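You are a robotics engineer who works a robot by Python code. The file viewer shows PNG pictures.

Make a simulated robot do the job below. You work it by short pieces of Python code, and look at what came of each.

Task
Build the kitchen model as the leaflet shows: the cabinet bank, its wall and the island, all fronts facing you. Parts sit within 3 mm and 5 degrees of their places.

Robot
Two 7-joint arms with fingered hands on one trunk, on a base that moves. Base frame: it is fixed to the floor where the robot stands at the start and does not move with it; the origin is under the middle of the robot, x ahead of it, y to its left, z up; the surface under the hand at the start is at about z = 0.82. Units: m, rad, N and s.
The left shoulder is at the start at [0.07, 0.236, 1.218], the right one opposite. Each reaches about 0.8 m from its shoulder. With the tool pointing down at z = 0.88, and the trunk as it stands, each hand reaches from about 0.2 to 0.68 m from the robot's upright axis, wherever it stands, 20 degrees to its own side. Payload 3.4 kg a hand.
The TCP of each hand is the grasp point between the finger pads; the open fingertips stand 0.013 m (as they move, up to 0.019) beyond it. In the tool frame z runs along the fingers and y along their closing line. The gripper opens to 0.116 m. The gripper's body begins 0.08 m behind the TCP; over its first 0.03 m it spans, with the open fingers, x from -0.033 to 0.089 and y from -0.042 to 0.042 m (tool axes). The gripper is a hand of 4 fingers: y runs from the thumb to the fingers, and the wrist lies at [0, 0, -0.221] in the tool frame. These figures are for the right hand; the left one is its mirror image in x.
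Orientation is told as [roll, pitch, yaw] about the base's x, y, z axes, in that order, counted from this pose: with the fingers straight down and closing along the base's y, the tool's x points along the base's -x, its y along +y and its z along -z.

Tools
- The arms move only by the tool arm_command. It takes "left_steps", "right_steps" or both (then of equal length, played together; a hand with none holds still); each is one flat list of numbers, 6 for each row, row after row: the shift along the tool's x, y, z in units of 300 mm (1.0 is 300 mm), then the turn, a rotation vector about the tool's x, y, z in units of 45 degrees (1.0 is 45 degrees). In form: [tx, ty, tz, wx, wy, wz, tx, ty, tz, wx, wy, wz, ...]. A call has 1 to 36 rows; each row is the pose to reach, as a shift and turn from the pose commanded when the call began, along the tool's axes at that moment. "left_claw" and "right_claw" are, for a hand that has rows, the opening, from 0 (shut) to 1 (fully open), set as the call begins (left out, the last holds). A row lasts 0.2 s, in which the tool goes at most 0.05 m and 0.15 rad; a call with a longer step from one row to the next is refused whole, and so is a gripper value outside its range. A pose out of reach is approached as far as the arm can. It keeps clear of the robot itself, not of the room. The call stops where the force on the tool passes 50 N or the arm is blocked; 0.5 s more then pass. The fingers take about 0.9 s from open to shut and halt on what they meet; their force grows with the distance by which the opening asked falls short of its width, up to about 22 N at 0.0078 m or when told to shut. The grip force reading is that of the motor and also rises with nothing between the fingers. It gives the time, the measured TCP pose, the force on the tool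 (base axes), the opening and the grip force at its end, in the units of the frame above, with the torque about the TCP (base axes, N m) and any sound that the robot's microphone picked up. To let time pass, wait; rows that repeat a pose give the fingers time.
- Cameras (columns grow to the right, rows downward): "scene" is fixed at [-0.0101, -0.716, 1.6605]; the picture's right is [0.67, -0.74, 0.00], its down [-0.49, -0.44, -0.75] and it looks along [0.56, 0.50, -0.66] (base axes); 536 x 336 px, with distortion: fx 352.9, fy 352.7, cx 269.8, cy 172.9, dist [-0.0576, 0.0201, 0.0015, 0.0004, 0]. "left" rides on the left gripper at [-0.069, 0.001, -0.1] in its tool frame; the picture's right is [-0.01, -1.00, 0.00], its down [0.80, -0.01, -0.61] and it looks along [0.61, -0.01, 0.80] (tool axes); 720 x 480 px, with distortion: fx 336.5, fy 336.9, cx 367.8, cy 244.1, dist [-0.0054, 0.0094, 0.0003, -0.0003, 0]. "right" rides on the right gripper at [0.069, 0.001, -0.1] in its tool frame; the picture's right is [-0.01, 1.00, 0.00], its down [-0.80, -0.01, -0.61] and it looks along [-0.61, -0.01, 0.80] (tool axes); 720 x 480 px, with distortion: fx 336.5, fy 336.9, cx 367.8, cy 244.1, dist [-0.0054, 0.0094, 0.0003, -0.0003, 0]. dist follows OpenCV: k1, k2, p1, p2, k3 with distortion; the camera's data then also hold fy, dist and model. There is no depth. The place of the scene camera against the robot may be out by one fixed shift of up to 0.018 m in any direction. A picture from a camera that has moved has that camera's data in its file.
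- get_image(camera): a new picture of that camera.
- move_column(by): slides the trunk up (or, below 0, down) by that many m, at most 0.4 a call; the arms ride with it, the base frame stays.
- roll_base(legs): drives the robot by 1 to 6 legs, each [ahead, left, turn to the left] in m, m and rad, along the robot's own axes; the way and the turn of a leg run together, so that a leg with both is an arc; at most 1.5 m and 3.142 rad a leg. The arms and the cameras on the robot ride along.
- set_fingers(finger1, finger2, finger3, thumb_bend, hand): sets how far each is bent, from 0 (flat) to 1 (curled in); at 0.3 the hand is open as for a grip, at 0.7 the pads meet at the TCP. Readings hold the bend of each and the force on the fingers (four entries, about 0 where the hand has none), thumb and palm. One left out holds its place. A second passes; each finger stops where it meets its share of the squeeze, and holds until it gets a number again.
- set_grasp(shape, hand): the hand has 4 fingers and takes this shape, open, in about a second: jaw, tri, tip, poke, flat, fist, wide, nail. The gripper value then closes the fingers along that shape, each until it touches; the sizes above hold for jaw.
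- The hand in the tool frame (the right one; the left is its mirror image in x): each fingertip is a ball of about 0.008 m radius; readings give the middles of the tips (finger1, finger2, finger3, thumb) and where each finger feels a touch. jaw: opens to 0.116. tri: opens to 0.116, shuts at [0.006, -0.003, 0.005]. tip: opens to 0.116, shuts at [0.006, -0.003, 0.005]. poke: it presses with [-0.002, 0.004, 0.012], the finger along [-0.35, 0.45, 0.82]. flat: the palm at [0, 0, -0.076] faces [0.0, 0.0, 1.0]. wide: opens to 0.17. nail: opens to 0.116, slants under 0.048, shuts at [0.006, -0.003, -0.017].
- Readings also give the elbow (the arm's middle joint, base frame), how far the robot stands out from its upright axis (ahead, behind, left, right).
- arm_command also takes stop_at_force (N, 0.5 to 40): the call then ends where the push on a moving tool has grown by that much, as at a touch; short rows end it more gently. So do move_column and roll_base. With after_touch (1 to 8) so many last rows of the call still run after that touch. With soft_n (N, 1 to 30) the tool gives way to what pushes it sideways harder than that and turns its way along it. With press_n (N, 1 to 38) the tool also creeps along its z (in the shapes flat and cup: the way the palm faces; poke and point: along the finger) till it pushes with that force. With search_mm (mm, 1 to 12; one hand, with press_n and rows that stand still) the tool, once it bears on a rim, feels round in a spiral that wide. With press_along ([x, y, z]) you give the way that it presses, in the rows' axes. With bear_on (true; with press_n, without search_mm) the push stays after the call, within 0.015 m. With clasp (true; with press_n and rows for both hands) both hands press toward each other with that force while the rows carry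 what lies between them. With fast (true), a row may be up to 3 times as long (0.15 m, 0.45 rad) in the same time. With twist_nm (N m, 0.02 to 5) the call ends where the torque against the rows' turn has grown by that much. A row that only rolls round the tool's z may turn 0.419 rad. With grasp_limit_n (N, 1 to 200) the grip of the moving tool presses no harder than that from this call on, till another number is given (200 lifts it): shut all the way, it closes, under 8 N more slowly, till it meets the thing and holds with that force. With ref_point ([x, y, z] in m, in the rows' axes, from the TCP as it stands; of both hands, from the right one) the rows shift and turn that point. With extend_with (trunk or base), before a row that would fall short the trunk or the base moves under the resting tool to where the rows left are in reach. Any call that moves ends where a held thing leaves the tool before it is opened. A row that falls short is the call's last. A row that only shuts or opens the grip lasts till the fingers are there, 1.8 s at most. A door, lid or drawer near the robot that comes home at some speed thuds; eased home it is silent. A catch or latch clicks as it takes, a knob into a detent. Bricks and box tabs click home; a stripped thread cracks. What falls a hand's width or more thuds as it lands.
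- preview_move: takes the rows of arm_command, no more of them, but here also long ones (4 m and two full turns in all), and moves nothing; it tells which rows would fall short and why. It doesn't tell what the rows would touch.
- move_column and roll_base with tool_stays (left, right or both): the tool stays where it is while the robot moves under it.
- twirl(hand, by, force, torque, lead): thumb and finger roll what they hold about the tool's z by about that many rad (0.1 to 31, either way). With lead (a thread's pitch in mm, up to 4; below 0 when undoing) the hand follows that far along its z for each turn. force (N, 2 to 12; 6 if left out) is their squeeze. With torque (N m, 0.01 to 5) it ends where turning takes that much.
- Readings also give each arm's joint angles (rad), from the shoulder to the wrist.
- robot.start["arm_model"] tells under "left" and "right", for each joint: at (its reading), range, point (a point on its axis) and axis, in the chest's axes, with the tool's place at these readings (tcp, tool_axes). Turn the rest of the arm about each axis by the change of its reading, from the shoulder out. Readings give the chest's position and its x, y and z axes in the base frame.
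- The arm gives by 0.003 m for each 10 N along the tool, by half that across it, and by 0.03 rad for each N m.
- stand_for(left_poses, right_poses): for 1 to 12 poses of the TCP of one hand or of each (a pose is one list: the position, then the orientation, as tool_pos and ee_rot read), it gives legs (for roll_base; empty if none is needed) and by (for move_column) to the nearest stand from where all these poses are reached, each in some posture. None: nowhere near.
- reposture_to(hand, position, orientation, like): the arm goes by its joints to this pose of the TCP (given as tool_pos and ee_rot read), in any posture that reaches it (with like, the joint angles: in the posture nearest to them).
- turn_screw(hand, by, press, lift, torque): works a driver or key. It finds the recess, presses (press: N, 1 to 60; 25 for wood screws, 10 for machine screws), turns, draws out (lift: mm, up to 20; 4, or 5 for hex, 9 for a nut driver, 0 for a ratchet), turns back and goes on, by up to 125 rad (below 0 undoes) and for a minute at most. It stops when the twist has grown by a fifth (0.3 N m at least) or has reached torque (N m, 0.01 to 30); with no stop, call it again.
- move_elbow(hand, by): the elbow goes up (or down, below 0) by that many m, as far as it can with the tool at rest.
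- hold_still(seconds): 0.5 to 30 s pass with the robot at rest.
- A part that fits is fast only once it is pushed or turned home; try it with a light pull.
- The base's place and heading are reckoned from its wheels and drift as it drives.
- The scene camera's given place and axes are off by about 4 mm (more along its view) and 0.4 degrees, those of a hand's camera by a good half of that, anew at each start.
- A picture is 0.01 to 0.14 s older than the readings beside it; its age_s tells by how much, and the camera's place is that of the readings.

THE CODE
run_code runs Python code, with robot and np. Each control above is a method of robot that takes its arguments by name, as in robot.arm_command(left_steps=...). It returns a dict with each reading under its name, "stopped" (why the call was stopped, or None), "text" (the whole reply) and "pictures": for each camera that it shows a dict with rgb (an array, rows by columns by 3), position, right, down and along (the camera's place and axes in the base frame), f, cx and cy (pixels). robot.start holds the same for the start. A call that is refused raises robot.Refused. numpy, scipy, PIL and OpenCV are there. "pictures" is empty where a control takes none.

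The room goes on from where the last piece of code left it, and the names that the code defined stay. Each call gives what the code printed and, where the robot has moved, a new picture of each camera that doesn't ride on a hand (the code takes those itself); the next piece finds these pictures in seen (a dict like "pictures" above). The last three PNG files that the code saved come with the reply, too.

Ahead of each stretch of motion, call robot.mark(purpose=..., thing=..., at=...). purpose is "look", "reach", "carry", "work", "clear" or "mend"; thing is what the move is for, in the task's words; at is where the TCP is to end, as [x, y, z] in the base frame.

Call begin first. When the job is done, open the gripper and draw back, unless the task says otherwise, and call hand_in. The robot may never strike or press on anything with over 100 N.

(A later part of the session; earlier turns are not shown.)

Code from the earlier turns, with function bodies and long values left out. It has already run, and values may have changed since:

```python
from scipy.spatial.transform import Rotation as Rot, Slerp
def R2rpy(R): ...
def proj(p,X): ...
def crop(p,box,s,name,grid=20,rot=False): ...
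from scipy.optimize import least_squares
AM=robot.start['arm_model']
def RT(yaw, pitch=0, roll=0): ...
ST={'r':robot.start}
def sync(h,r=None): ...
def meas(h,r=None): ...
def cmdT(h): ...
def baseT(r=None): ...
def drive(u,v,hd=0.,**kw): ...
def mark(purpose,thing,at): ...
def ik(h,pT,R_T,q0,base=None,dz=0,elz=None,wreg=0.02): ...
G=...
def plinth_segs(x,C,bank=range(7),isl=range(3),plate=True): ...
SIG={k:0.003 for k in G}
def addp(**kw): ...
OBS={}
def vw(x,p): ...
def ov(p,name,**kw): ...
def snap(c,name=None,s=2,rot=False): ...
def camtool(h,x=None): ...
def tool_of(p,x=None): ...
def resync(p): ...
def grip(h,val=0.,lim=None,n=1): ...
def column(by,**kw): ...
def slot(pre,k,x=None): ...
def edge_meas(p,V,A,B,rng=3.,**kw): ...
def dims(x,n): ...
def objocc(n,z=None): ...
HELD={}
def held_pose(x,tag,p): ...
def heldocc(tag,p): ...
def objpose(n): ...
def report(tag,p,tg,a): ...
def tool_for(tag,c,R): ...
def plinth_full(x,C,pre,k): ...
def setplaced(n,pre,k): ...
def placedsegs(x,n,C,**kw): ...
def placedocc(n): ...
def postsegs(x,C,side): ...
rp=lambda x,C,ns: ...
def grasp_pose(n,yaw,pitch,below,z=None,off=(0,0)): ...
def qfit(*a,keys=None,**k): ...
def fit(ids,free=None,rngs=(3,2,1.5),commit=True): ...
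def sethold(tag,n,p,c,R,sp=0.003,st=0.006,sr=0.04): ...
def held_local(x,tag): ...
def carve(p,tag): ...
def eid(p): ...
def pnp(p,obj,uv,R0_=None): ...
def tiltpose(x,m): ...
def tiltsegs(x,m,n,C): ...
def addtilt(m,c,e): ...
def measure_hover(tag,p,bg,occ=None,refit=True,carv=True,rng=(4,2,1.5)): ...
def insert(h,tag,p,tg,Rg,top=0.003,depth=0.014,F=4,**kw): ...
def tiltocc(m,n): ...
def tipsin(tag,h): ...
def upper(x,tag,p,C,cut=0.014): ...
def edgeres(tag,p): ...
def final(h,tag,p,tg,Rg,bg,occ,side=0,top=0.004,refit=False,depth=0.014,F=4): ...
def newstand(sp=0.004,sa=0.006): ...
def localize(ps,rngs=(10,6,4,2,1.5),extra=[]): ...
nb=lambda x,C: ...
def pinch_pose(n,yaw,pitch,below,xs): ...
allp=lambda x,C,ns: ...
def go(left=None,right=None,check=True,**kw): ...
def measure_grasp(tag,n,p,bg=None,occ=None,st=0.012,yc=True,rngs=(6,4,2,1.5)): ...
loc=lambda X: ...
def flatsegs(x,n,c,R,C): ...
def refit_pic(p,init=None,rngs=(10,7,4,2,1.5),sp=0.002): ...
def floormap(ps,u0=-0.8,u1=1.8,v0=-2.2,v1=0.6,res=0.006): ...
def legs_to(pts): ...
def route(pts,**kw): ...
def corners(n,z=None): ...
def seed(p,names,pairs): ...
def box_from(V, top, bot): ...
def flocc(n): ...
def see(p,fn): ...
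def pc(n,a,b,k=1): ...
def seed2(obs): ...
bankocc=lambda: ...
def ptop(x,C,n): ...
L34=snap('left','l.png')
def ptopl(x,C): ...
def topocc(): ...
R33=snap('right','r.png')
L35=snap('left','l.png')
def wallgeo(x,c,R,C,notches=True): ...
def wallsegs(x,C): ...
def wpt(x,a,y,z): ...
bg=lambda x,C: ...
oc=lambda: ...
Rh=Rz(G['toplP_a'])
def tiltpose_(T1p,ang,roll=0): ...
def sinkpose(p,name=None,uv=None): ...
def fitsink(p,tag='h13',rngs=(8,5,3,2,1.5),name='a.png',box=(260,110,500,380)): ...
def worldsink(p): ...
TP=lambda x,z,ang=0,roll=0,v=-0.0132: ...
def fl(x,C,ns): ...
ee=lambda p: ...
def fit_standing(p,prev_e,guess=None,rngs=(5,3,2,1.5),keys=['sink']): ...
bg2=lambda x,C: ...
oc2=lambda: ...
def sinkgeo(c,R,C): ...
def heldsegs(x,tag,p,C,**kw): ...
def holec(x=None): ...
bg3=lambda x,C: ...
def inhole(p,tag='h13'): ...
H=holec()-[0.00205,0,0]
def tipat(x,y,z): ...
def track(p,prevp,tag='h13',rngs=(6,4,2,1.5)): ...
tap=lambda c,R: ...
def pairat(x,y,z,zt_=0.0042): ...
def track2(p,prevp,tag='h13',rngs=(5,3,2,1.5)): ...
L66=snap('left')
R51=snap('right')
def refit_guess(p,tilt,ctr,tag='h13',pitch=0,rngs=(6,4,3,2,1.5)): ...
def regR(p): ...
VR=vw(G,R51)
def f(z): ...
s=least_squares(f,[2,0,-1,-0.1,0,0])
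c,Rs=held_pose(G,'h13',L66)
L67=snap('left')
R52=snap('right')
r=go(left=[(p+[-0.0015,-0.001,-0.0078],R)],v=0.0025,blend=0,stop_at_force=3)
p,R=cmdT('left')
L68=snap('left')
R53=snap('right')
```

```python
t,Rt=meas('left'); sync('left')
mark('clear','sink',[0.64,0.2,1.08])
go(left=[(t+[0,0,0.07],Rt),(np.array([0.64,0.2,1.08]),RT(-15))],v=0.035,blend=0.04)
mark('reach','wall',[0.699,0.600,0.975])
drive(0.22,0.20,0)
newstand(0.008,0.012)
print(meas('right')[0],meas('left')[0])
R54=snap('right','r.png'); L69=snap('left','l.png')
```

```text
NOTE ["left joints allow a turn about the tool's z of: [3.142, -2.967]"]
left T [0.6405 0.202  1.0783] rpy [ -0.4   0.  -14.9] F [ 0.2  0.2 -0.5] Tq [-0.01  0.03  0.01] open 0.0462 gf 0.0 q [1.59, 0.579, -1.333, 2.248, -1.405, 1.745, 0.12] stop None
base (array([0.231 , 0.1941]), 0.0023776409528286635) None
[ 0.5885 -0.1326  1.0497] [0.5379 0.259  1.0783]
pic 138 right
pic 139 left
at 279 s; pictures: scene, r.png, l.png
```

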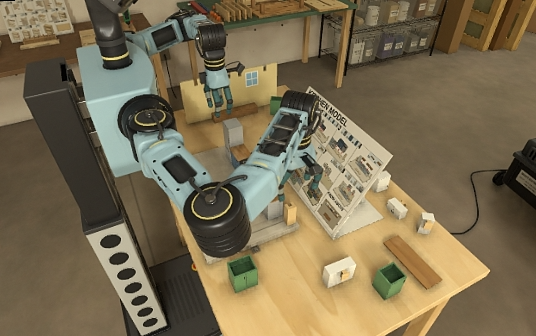

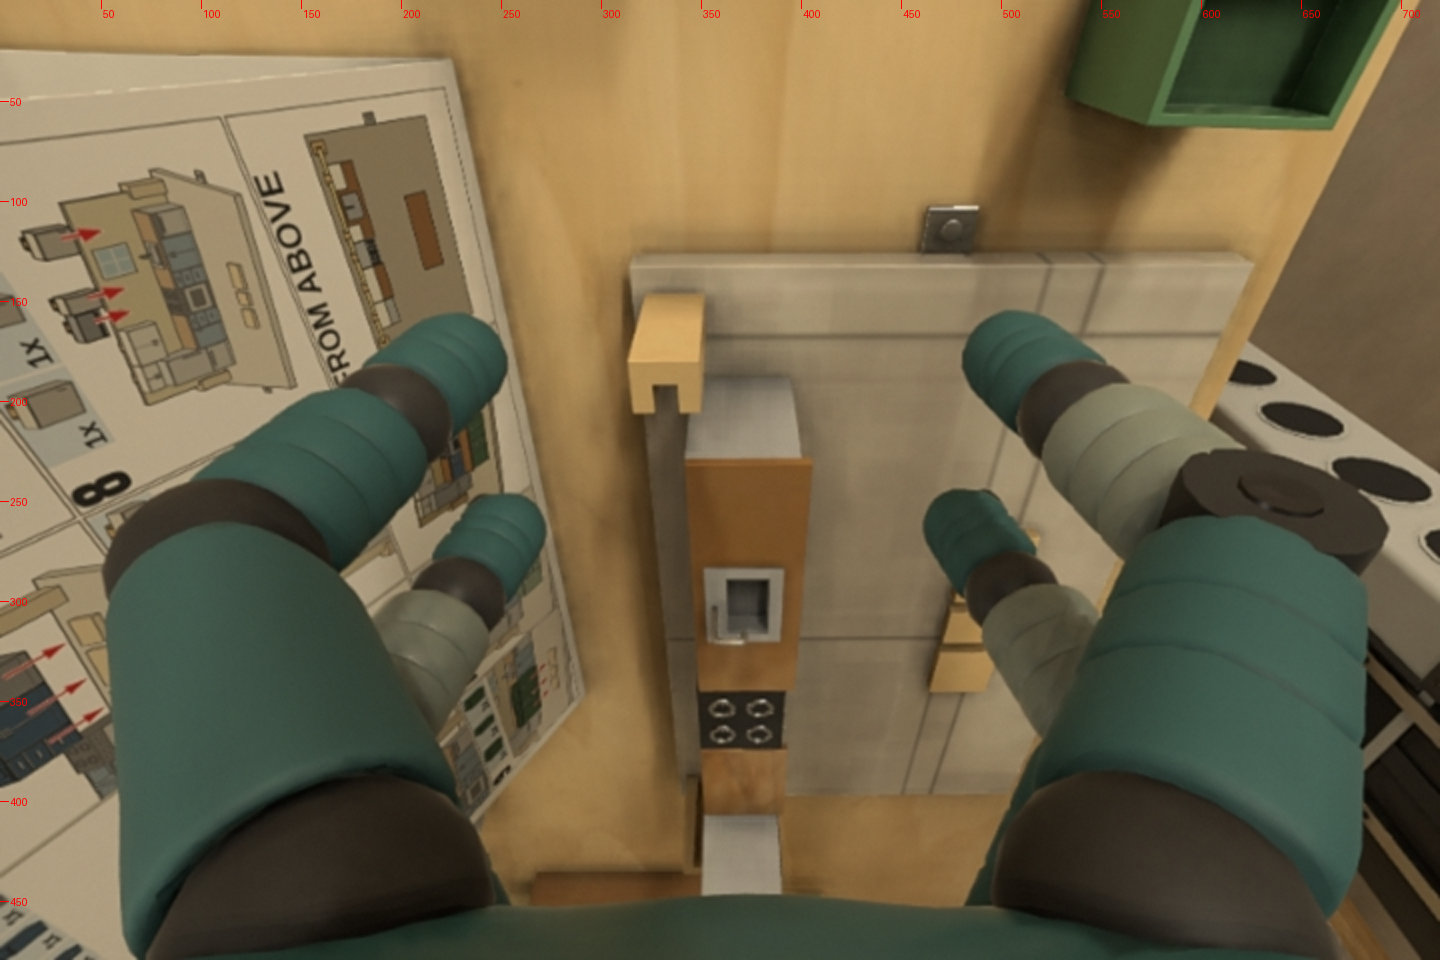

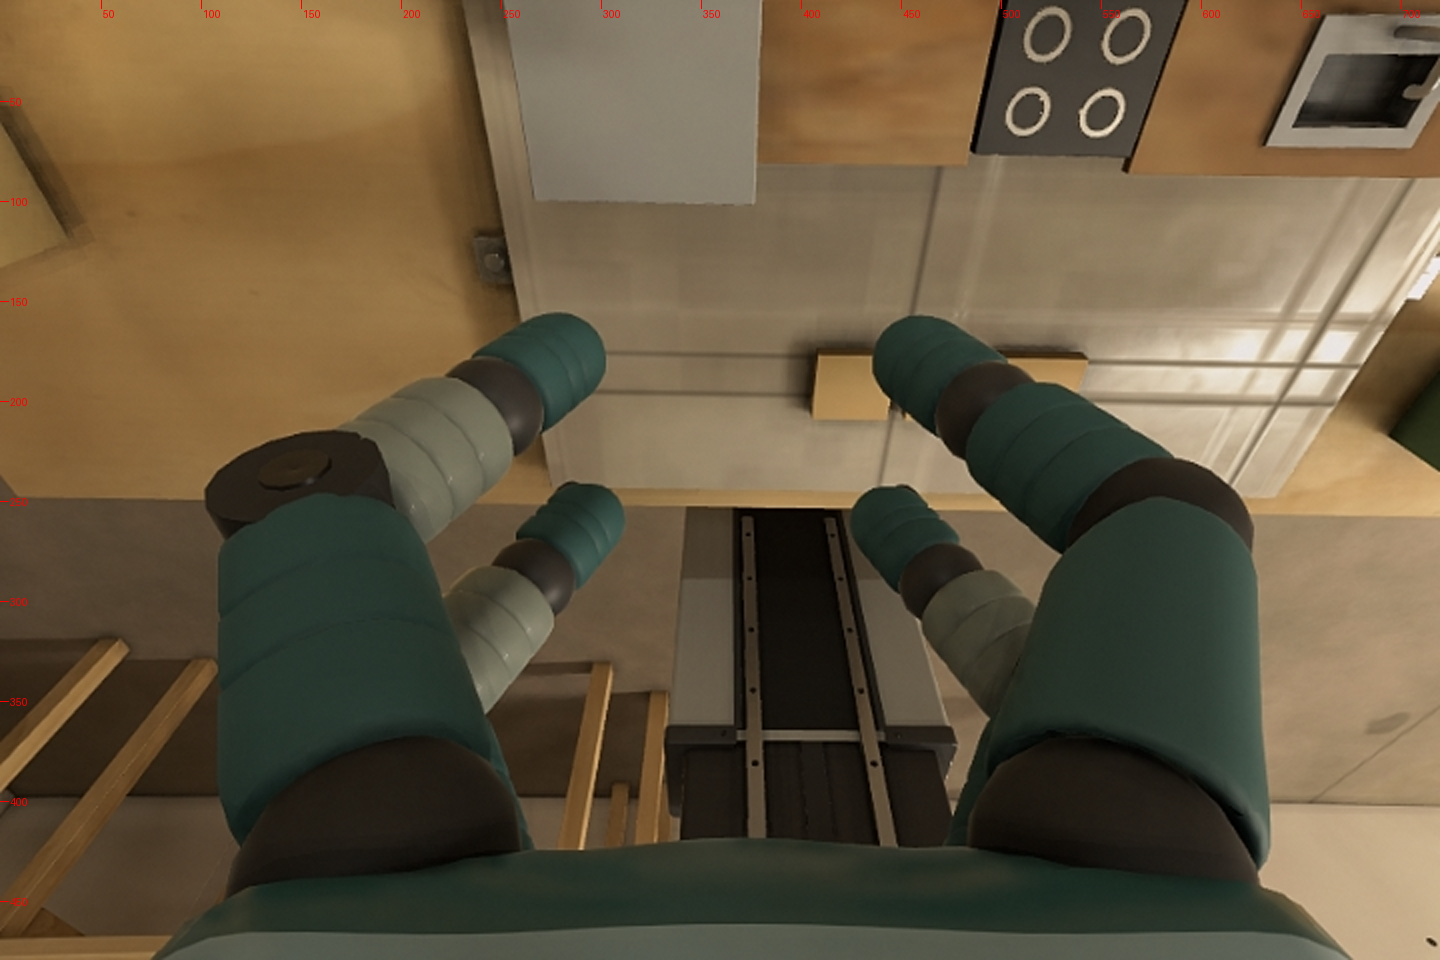

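```python
bankbg=lambda x,C:allp(x,C,['dish','oven','fridge'])+postsegs(x,C,'r')+postsegs(x,C,'l')+plinth_segs(x,C,[],range(3))+ptop(x,C,'tops')+ptopl(x,C)[:4]
see(R54,lambda x,C:bankbg(x,C)+rp(x,C,['green2'])); R54['occ']=lambda:oc2()+[objocc('green2')]
see(L69,bankbg); L69['occ']=oc2
localize([L69,R54],rngs=(10,7,4,2,1.5)); print(baseT())
ov(R54,'a.png',box=(280,100,560,450)); ov(L69,'b.png',box=(230,0,720,230))
q=np.array(ST['r']['left_joint angles'])
for P_,yw in [((0.699,0.6,1.06),-1),((0.699,0.6,0.975),-1),((0.699,0.6,1.085),-1),((0.685,0.56,1.085),-45),((0.665,0.50,1.085),-90),((0.66,0.3,1.085),-90),((0.65,0.1375,1.08),-90),((0.612,0.1375,1.07),-90),((0.612,0.1375,0.984),-90)]:
    o=ik('left',P_,RT(yw),q); q=o[0]; print(P_,yw,o)
print(AM['left']['range'])
```

```text
n 893 med px 0.21
stand 8 tool shift mm [-2.2  1.   0. ] dheading deg -0.16
(array([0.2279, 0.1941]), 0.005126715755032207)
(0.699, 0.6, 1.06) -1 (array([ 1.542,  1.238, -1.379,  1.622, -1.572,  1.736, -1.212]), 0.0, 0.0, array([0.41 , 0.683, 1.232]))
(0.699, 0.6, 0.975) -1 (array([ 1.398,  1.248, -1.46 ,  1.632, -1.628,  1.521, -1.214]), 0.0, 0.0, array([0.407, 0.684, 1.213]))
(0.699, 0.6, 1.085) -1 (array([ 1.589,  1.223, -1.36 ,  1.602, -1.557,  1.798, -1.214]), 0.0, 0.0, array([0.413, 0.682, 1.238]))
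(0.685, 0.56, 1.085) -45 (array([ 1.582,  1.221, -1.351,  1.739, -1.527,  1.797, -1.839]), 0.0, 0.0, array([0.414, 0.681, 1.237]))
(0.665, 0.5, 1.085) -90 (array([ 1.575,  1.173, -1.337,  1.899, -1.491,  1.795, -2.413]), 0.0, 0.0, array([0.426, 0.675, 1.237]))
(0.66, 0.3, 1.085) -90 (array([ 1.614,  0.619, -1.383,  1.842, -1.479,  1.766, -1.913]), 0.0, 0.0, array([0.533, 0.57 , 1.245]))
(0.65, 0.1375, 1.08) -90 (array([ 1.644,  0.077, -1.43 ,  1.469, -1.512,  1.723, -1.746]), 0.0, 0.0, array([0.57 , 0.428, 1.254]))
(0.612, 0.1375, 1.07) -90 (array([ 1.625,  0.109, -1.435,  1.633, -1.508,  1.708, -1.615]), 0.0, 0.0, array([0.57 , 0.436, 1.248]))
(0.612, 0.1375, 0.984) -90 (array([ 1.496,  0.121, -1.572,  1.653, -1.646,  1.567, -1.616]), 0.0, 0.0, array([0.57 , 0.439, 1.209]))
[[-1.15192, 2.96706], [-0.40143, 2.56563], [-2.56563, 2.56563], [0.03491, 2.51327], [-2.86234, 2.86234], [-2.00713, 2.00713], [-3.00197, 3.00197]]
at 279 s; pictures: a.png, b.png
```

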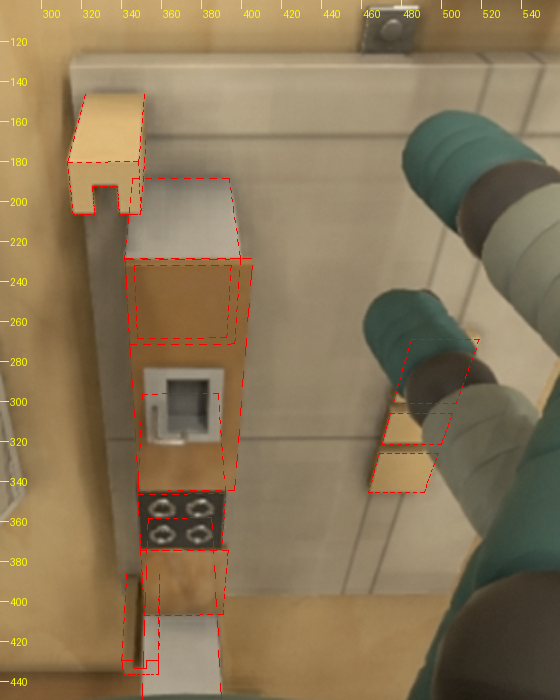

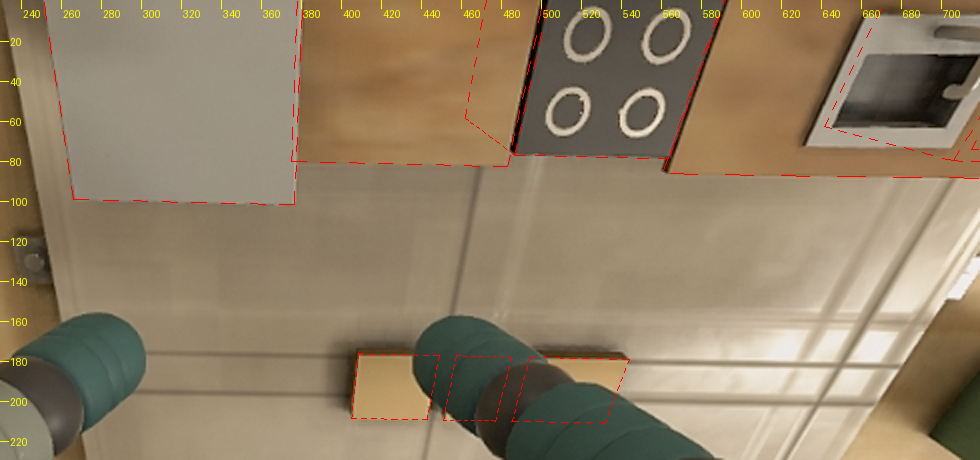

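```python
resync(L69)
c,R=objpose('wall'); gR=RT(np.degrees(G['wall_a'])-90); gp=c+[0,0,G['wall_h']-0.042]
mark('reach','wall',gp)
go(left=[(np.array([0.685,0.55,1.08]),gR),(gp+[0,0,0.068],gR)],right=[(np.array([0.66,-0.163,1.01]),RT(90,-18))],v=0.04,blend=0.04,hold=1,right_claw=0.8)
L70=snap('left','l.png'); R55=snap('right','r.png')
```

```text
tool by camera [0.5346 0.2591 1.0773] [-0.39 -0.    0.83]
NOTE ["left joints allow a turn about the tool's z of: [1.745, -4.189]", "right joints allow a turn about the tool's z of: [5.76, -0.175]"]
left T [0.6967 0.6007 1.0448] rpy [-0.1  0.1 -0.7] F [ 0.2 -0.2  0. ] Tq [ 0.01 -0.02 -0.01] open 0.0462 gf 0.1 q [1.47, 1.243, -1.328, 1.628, -1.595, 1.717, -1.21] stop None
right T [ 0.6597 -0.1645  1.0096] rpy [  0.  -17.9  90.1] F [-0.  -0.4  0.1] Tq [-0.04  0.01 -0.01] open 0.0905 gf 0.0 q [1.403, 1.438, -1.405, 1.773, 1.841, -1.471, -2.82] stop None
pic 140 left
pic 141 right
at 283 s; pictures: scene, l.png, r.png
```

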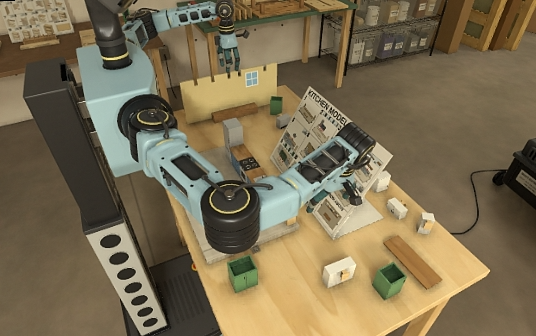

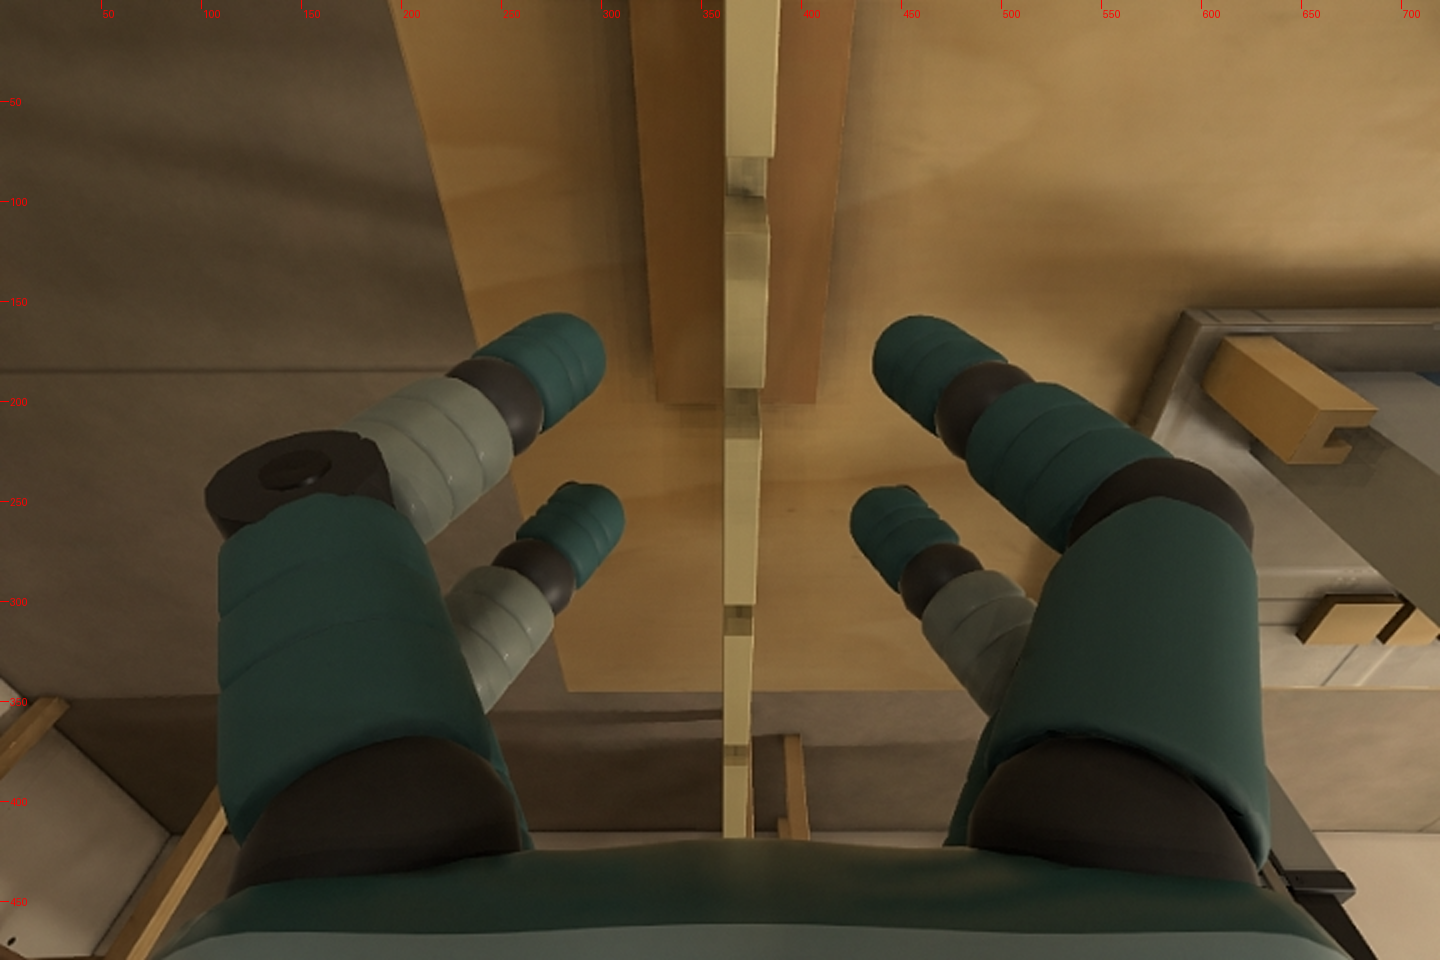

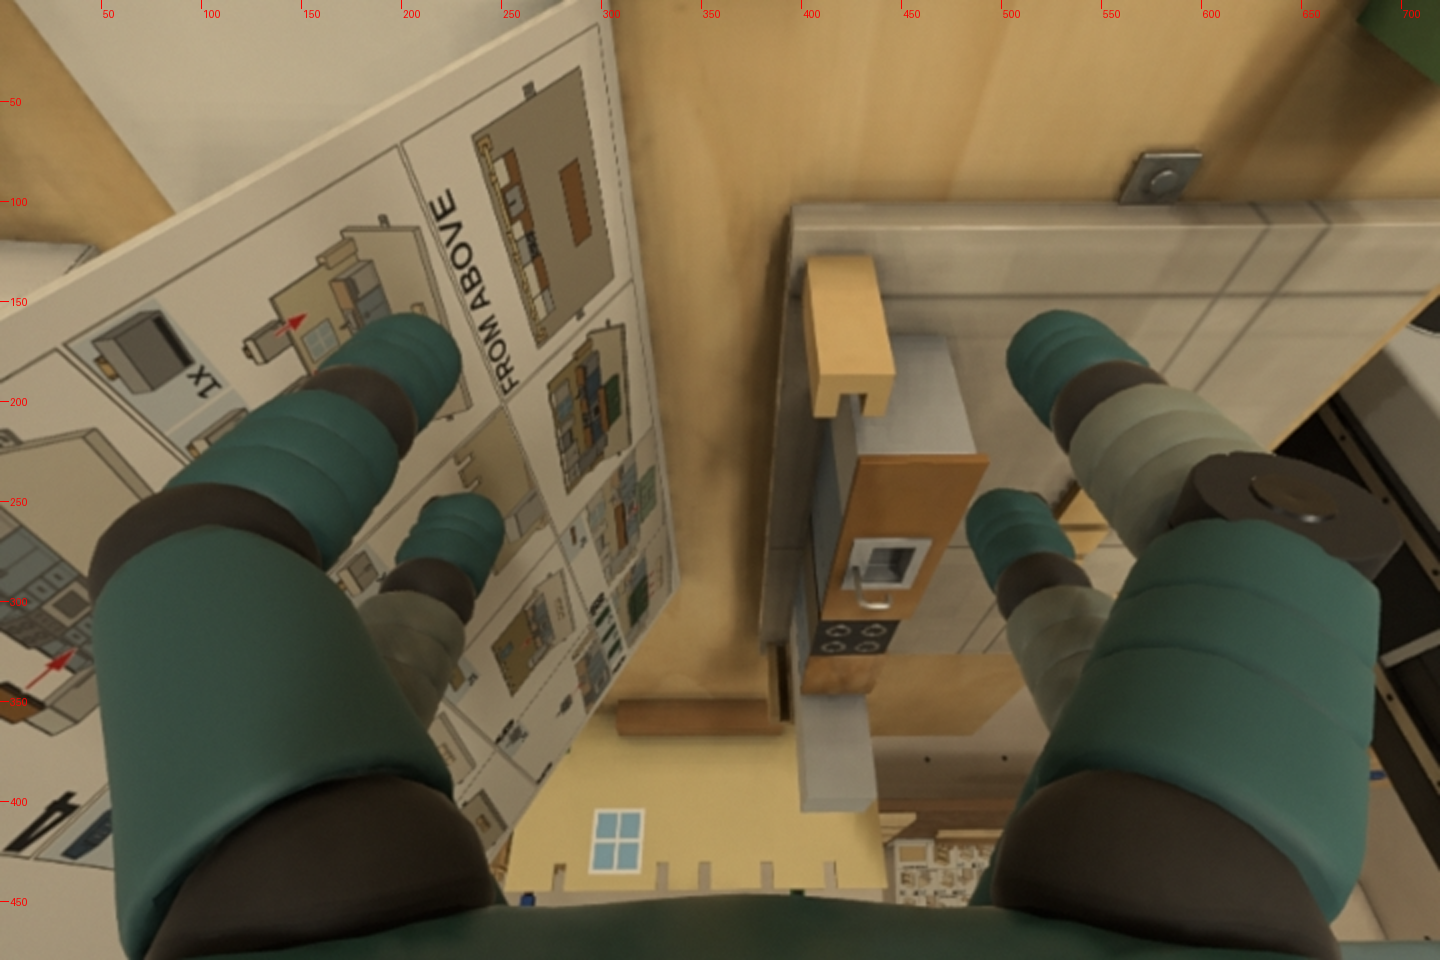

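```python
see(L70,lambda x,C:wallsegs(x,C)+postsegs(x,C,'l')+plinth_segs(x,C,[],range(3))); L70['occ']=lambda:bankocc()
R55['mask'][418:446,250:490]=False
see(R55,lambda x,C:bankbg(x,C)+wallsegs(x,C)); R55['occ']=oc2
for i in range(3): SIG[eid(L70)+str(i)]=0.0012; SIG[eid(R55)+str(i)]=0.0012
qfit([R55['id']],free=[eid(R55)],rngs=(5,3,2,1.5)); qfit([L70['id']],free=[eid(L70)],rngs=(7,5,3,2,1.5))
OBS[L35['id']]=(L35,lambda x,C:allp(x,C,['fridge'])+rp(x,C,['green3','hood'])+wallsegs(x,C))
qfit([L34['id'],L35['id'],L70['id'],R55['id']],free=['wall',eid(L34),eid(L35),eid(L70),eid(R55)],rngs=(3,2,1.5),keys=['wall'])
print(np.round(ee(L70),4),np.round(ee(R55),4))
ov(L70,'a.png',box=(330,0,720,420)); ov(R55,'b.png',box=(240,110,520,450))
t,Rt=tool_of(L70); c,R=objpose('wall'); print(R.T@(t-c))
```

```text
n 737 med px 0.22
n 385 med px 0.41
n 2129 med px 0.2 wall_u=0.6999(0.2) wall_v=0.5993(0.2) wall_a=89.04deg(0.04) wall_w=0.4209(0.4) wall_d=0.0085(0.0) wall_h=0.1903(0.6) wall_nw=0.0133(0.1) wall_nd=0.0260(0.2) wall_n0=0.1479(0.3) wall_n1=0.0772(0.2) wall_n2=0.0081(0.2) wall_n3=-0.0386(0.2) wall_n4=-0.1522(0.6) wall_z=0.8279(0.6)
[-0.0001  0.0005 -0.0001 -0.0014 -0.001  -0.0012] [-0.0002 -0.0012  0.0004  0.0011 -0.0004 -0.0003]
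[0.001  0.0008 0.2177]
at 283 s; pictures: a.png, b.png
```

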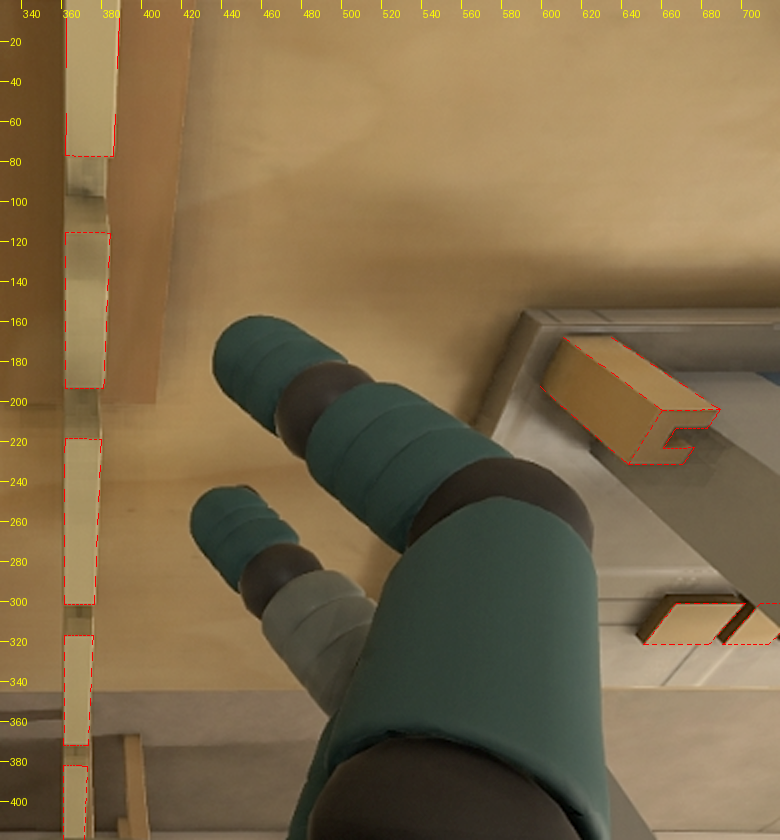

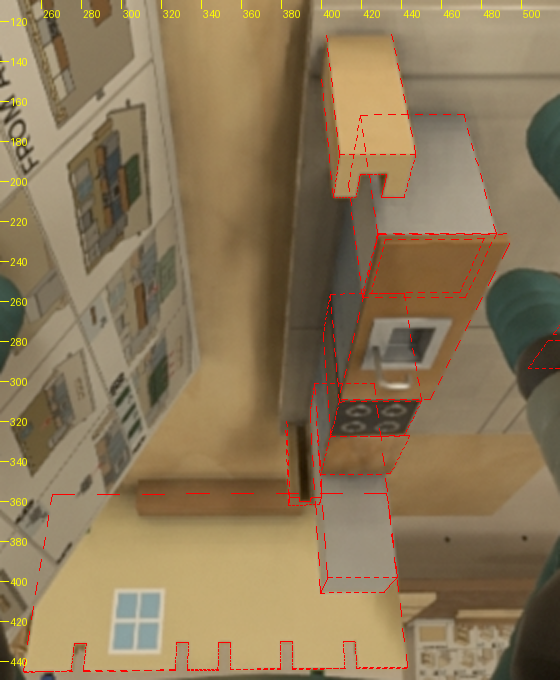

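```python
resync(L70)
c,R=objpose('wall'); gR=RT(np.degrees(G['wall_a'])-90); gp=c+[0,0,G['wall_h']-0.040]
go(left=[(gp,gR)],v=0.02,blend=0,hold=1,left_claw=0.3)
L71=snap('left')
see(L71,lambda x,C:wallsegs(x,C)+postsegs(x,C,'l')); L71['occ']=lambda:bankocc(); refit_pic(L71,init=ee(L70),rngs=(12,8,4,2,1.5),sp=0.0012)
t,Rt=tool_of(L71); print('tool in wall',(R.T@(t-c)*1000).round(1),np.degrees(R2rpy(Rt)))
ov(L71,'a.png',box=(250,0,720,420))
```

```text
tool by camera [0.6991 0.6004 1.0456] [-0.1   0.01 -0.74]
NOTE ["left joints allow a turn about the tool's z of: [1.745, -4.189]"]
left T [0.6988 0.6003 0.9772] rpy [-0.1  0.2 -1.3] F [-0.3 -0.6  0.4] Tq [ 0.01 -0.03  0.02] open 0.0343 gf 0.1 q [1.342, 1.234, -1.377, 1.62, -1.646, 1.553, -1.223] stop None
pic 142 left
n 217 med px 0.21
e [-0.0007, -0.0011, -0.0012, 0.0004, -0.0002, -0.0012]
tool in wall [ -0.2  -2.3 149.2] [-0.1125  0.1443 -1.1879]
at 284 s; pictures: scene, a.png
```

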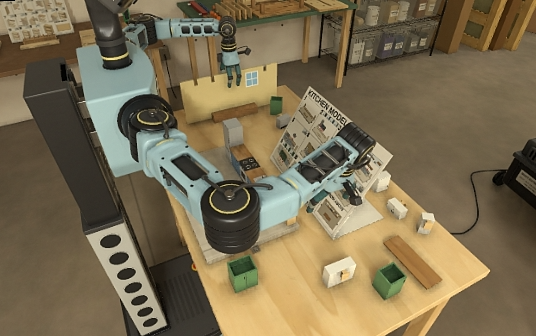

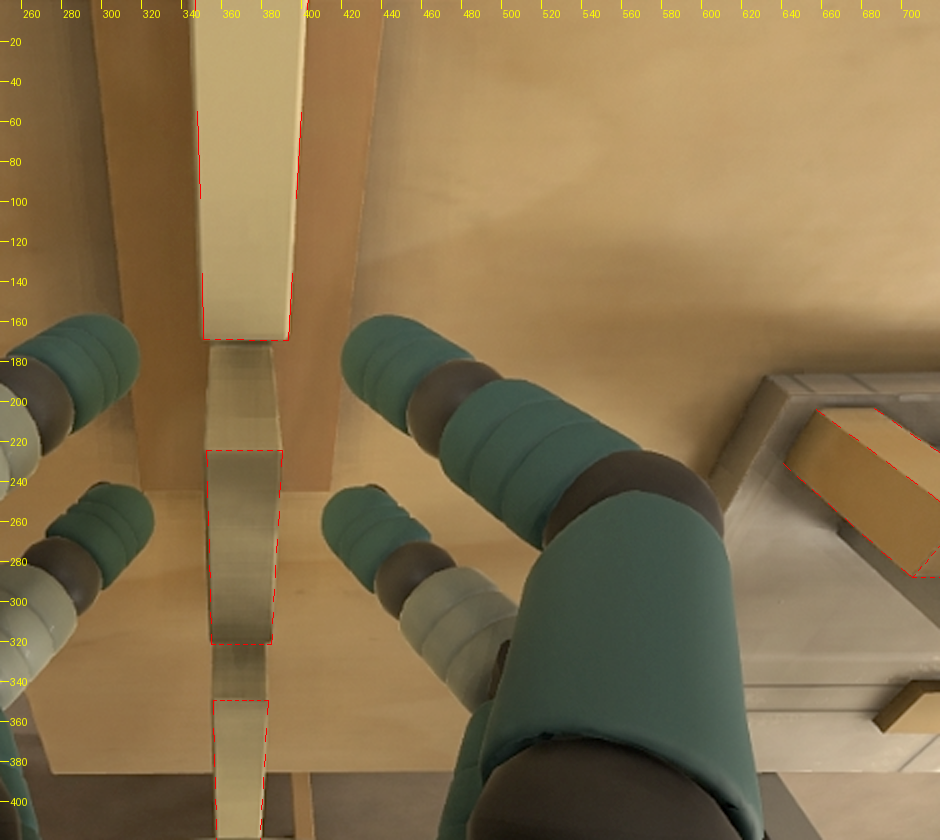

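```python
_hs2=heldsegs
def heldsegs(x,tag,p,C,**kw):
    if HELD[tag][0]=='wall': return wallgeo(x,*held_pose(x,tag,p),C)
    return _hs2(x,tag,p,C,**kw)
r=grip('left',0.0,lim=25,n=1)
L72=snap('left')
for i in range(6): addp(**{eid(L72)+str(i):(ee(L71)[i],0.0008 if i<3 else 0.0012)})
measure_grasp('h16','wall',L72,bg=lambda x,C:postsegs(x,C,'l'),yc=False,st=0.01,rngs=(6,4,2,1.5))
ov(L72,'a.png',box=(250,0,500,420))
```

```text
left T [0.6987 0.6005 0.9767] rpy [-0.2  0.1 -1.3] F [0.2 0.7 0.7] Tq [ 0.02 -0.02 -0.01] open 0.0029 gf 22.0 q [1.342, 1.236, -1.377, 1.62, -1.646, 1.552, -1.223] stop None
tips [[-0.0185, 0.0102, 0.0047], [0.0193, 0.0112, 0.0056], [0.0193, -0.0083, 0.0046], [-0.0193, -0.0079, 0.0046]] ff [21.1, 20.8, 19.4, 0.0, 22.3, 0.0]
['left_touch: [[-0.0189, 0.006, 0.0048], [0.0187, 0.0062, 0.0047], [0.019, -0.0026, 0.0047], [-0.0196, -0.0033, 0.0043]]']
pic 143 left
n 61 med px 0.13
n 124 med px 0.24 h16_p0=0.0008(1.3) h16_r0=-0.0066(5.5) h16_p1=0.0021(1.5) h16_r1=0.0030(8.0) h16_p2=0.1489(0.2) h16_r2=0.0113(1.3)
part bottom [0.7002 0.6002 0.8273] minus target [ 0.3  0.9 -0.6] rot [-0.38  0.17  0.65]
tips in part [[7.6, -20.5, 144.0], [9.1, 17.3, 143.4], [-10.4, 17.6, 144.4], [-10.5, -21.0, 144.1]]
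edge res [None, None, None, None, None, None, None, None, -0.8, 0.0, None, -0.1, 1.2, 1.0, 0.1, -1.0, None, None, 0.1, None, None, None, None, None]
at 286 s; pictures: scene, a.png
```

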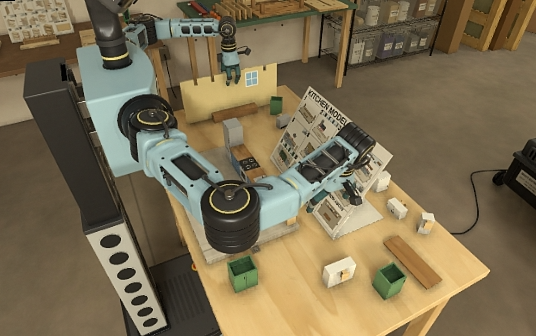

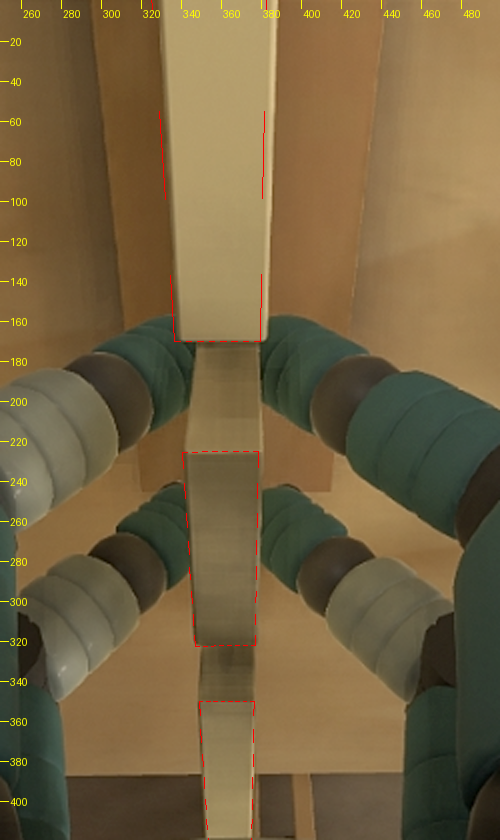

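```python
t,Rt=meas('left'); sync('left')
mark('carry','wall',[0.6123,0.1375,0.988])
r=go(left=[(t+[0,0.0008,0.112],Rt)],v=0.016,blend=0,hold=2)
print(r['left_fingertips'],r['left_touch'])
L73=snap('left'); R56=snap('right'); crop(L73,(250,0,500,420),2,'a.png'); crop(R56,(230,320,470,460),5,'b.png')
```

```text
NOTE ["left joints allow a turn about the tool's z of: [1.745, -4.189]"]
left T [0.6989 0.5993 1.0893] rpy [-0.1  0.  -1.2] F [-0.1 -1.1 -3.6] Tq [ 0.   -0.01  0.01] open 0.0034 gf 22.2 q [1.52, 1.203, -1.253, 1.587, -1.585, 1.841, -1.222] stop None
[[-0.0185, 0.0102, 0.0047], [0.0197, 0.0101, 0.0054], [0.0193, -0.0083, 0.0046], [-0.0193, -0.0079, 0.0046]] [[-0.0193, 0.0061, 0.0045], [0.0184, 0.0055, 0.0037], [0.019, -0.0038, 0.0037], [-0.019, -0.003, 0.0034]]
pic 144 left
pic 145 right
at 289 s; pictures: scene, a.png, b.png
```

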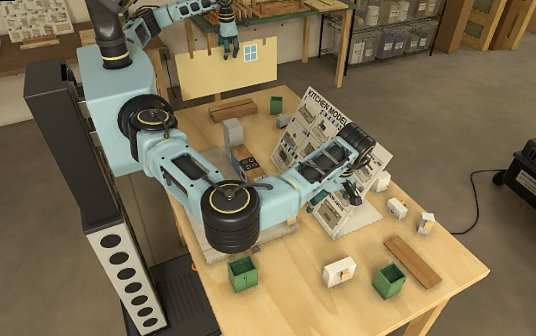

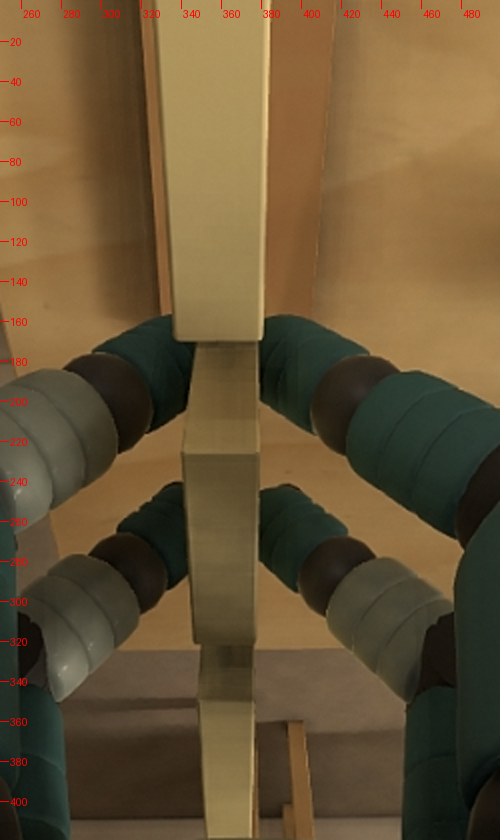

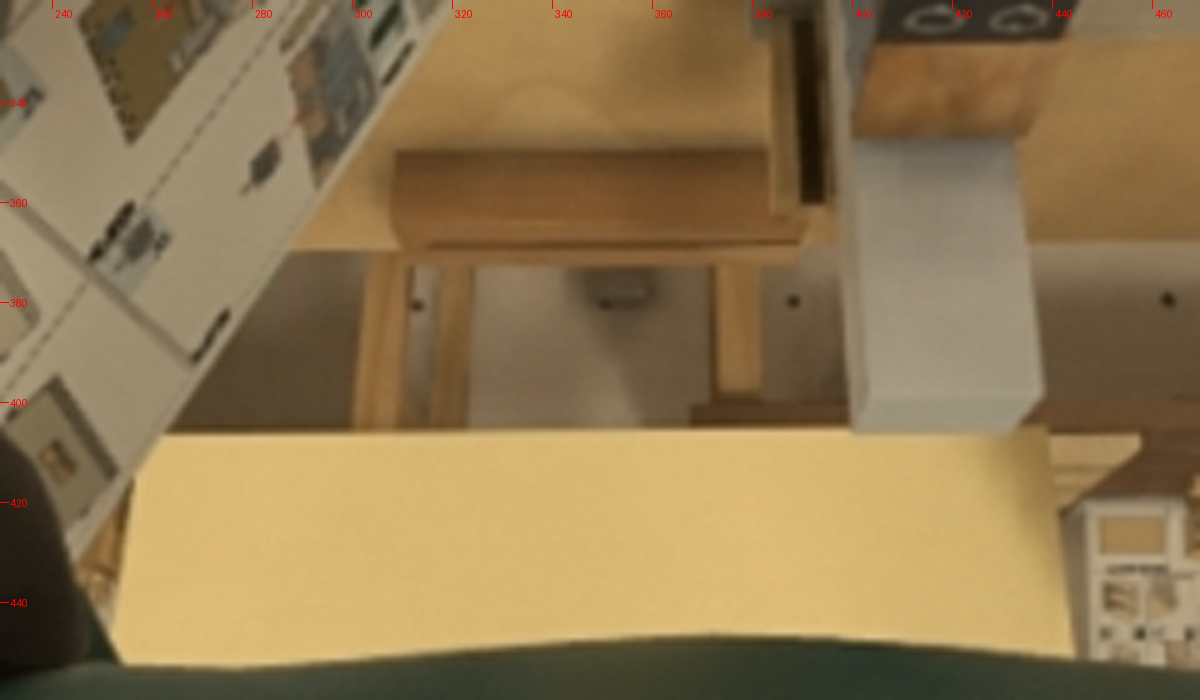

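```python
t,Rt=meas('left')
go(left=[(np.array([0.665,0.50,1.088]),RT(-90)),(np.array([0.655,0.25,1.086]),RT(-90)),(np.array([0.635,0.1375,1.075]),RT(-90))],v=0.035,w=0.11,blend=0.03,hold=3)
L74=snap('left','l.png'); R57=snap('right','r.png')
```

```text
NOTE ["left joints allow a turn about the tool's z of: [1.222, -4.712]"]
left T [0.6359 0.1366 1.0724] rpy [  0.1   0.3 -89.8] F [-0.4  0.1 -3. ] Tq [-0.02  0.02  0.  ] open 0.0034 gf 21.8 q [1.632, 0.089, -1.429, 1.532, -1.518, 1.724, -1.693] stop None
pic 146 left
pic 147 right
at 295 s; pictures: scene, l.png, r.png
```

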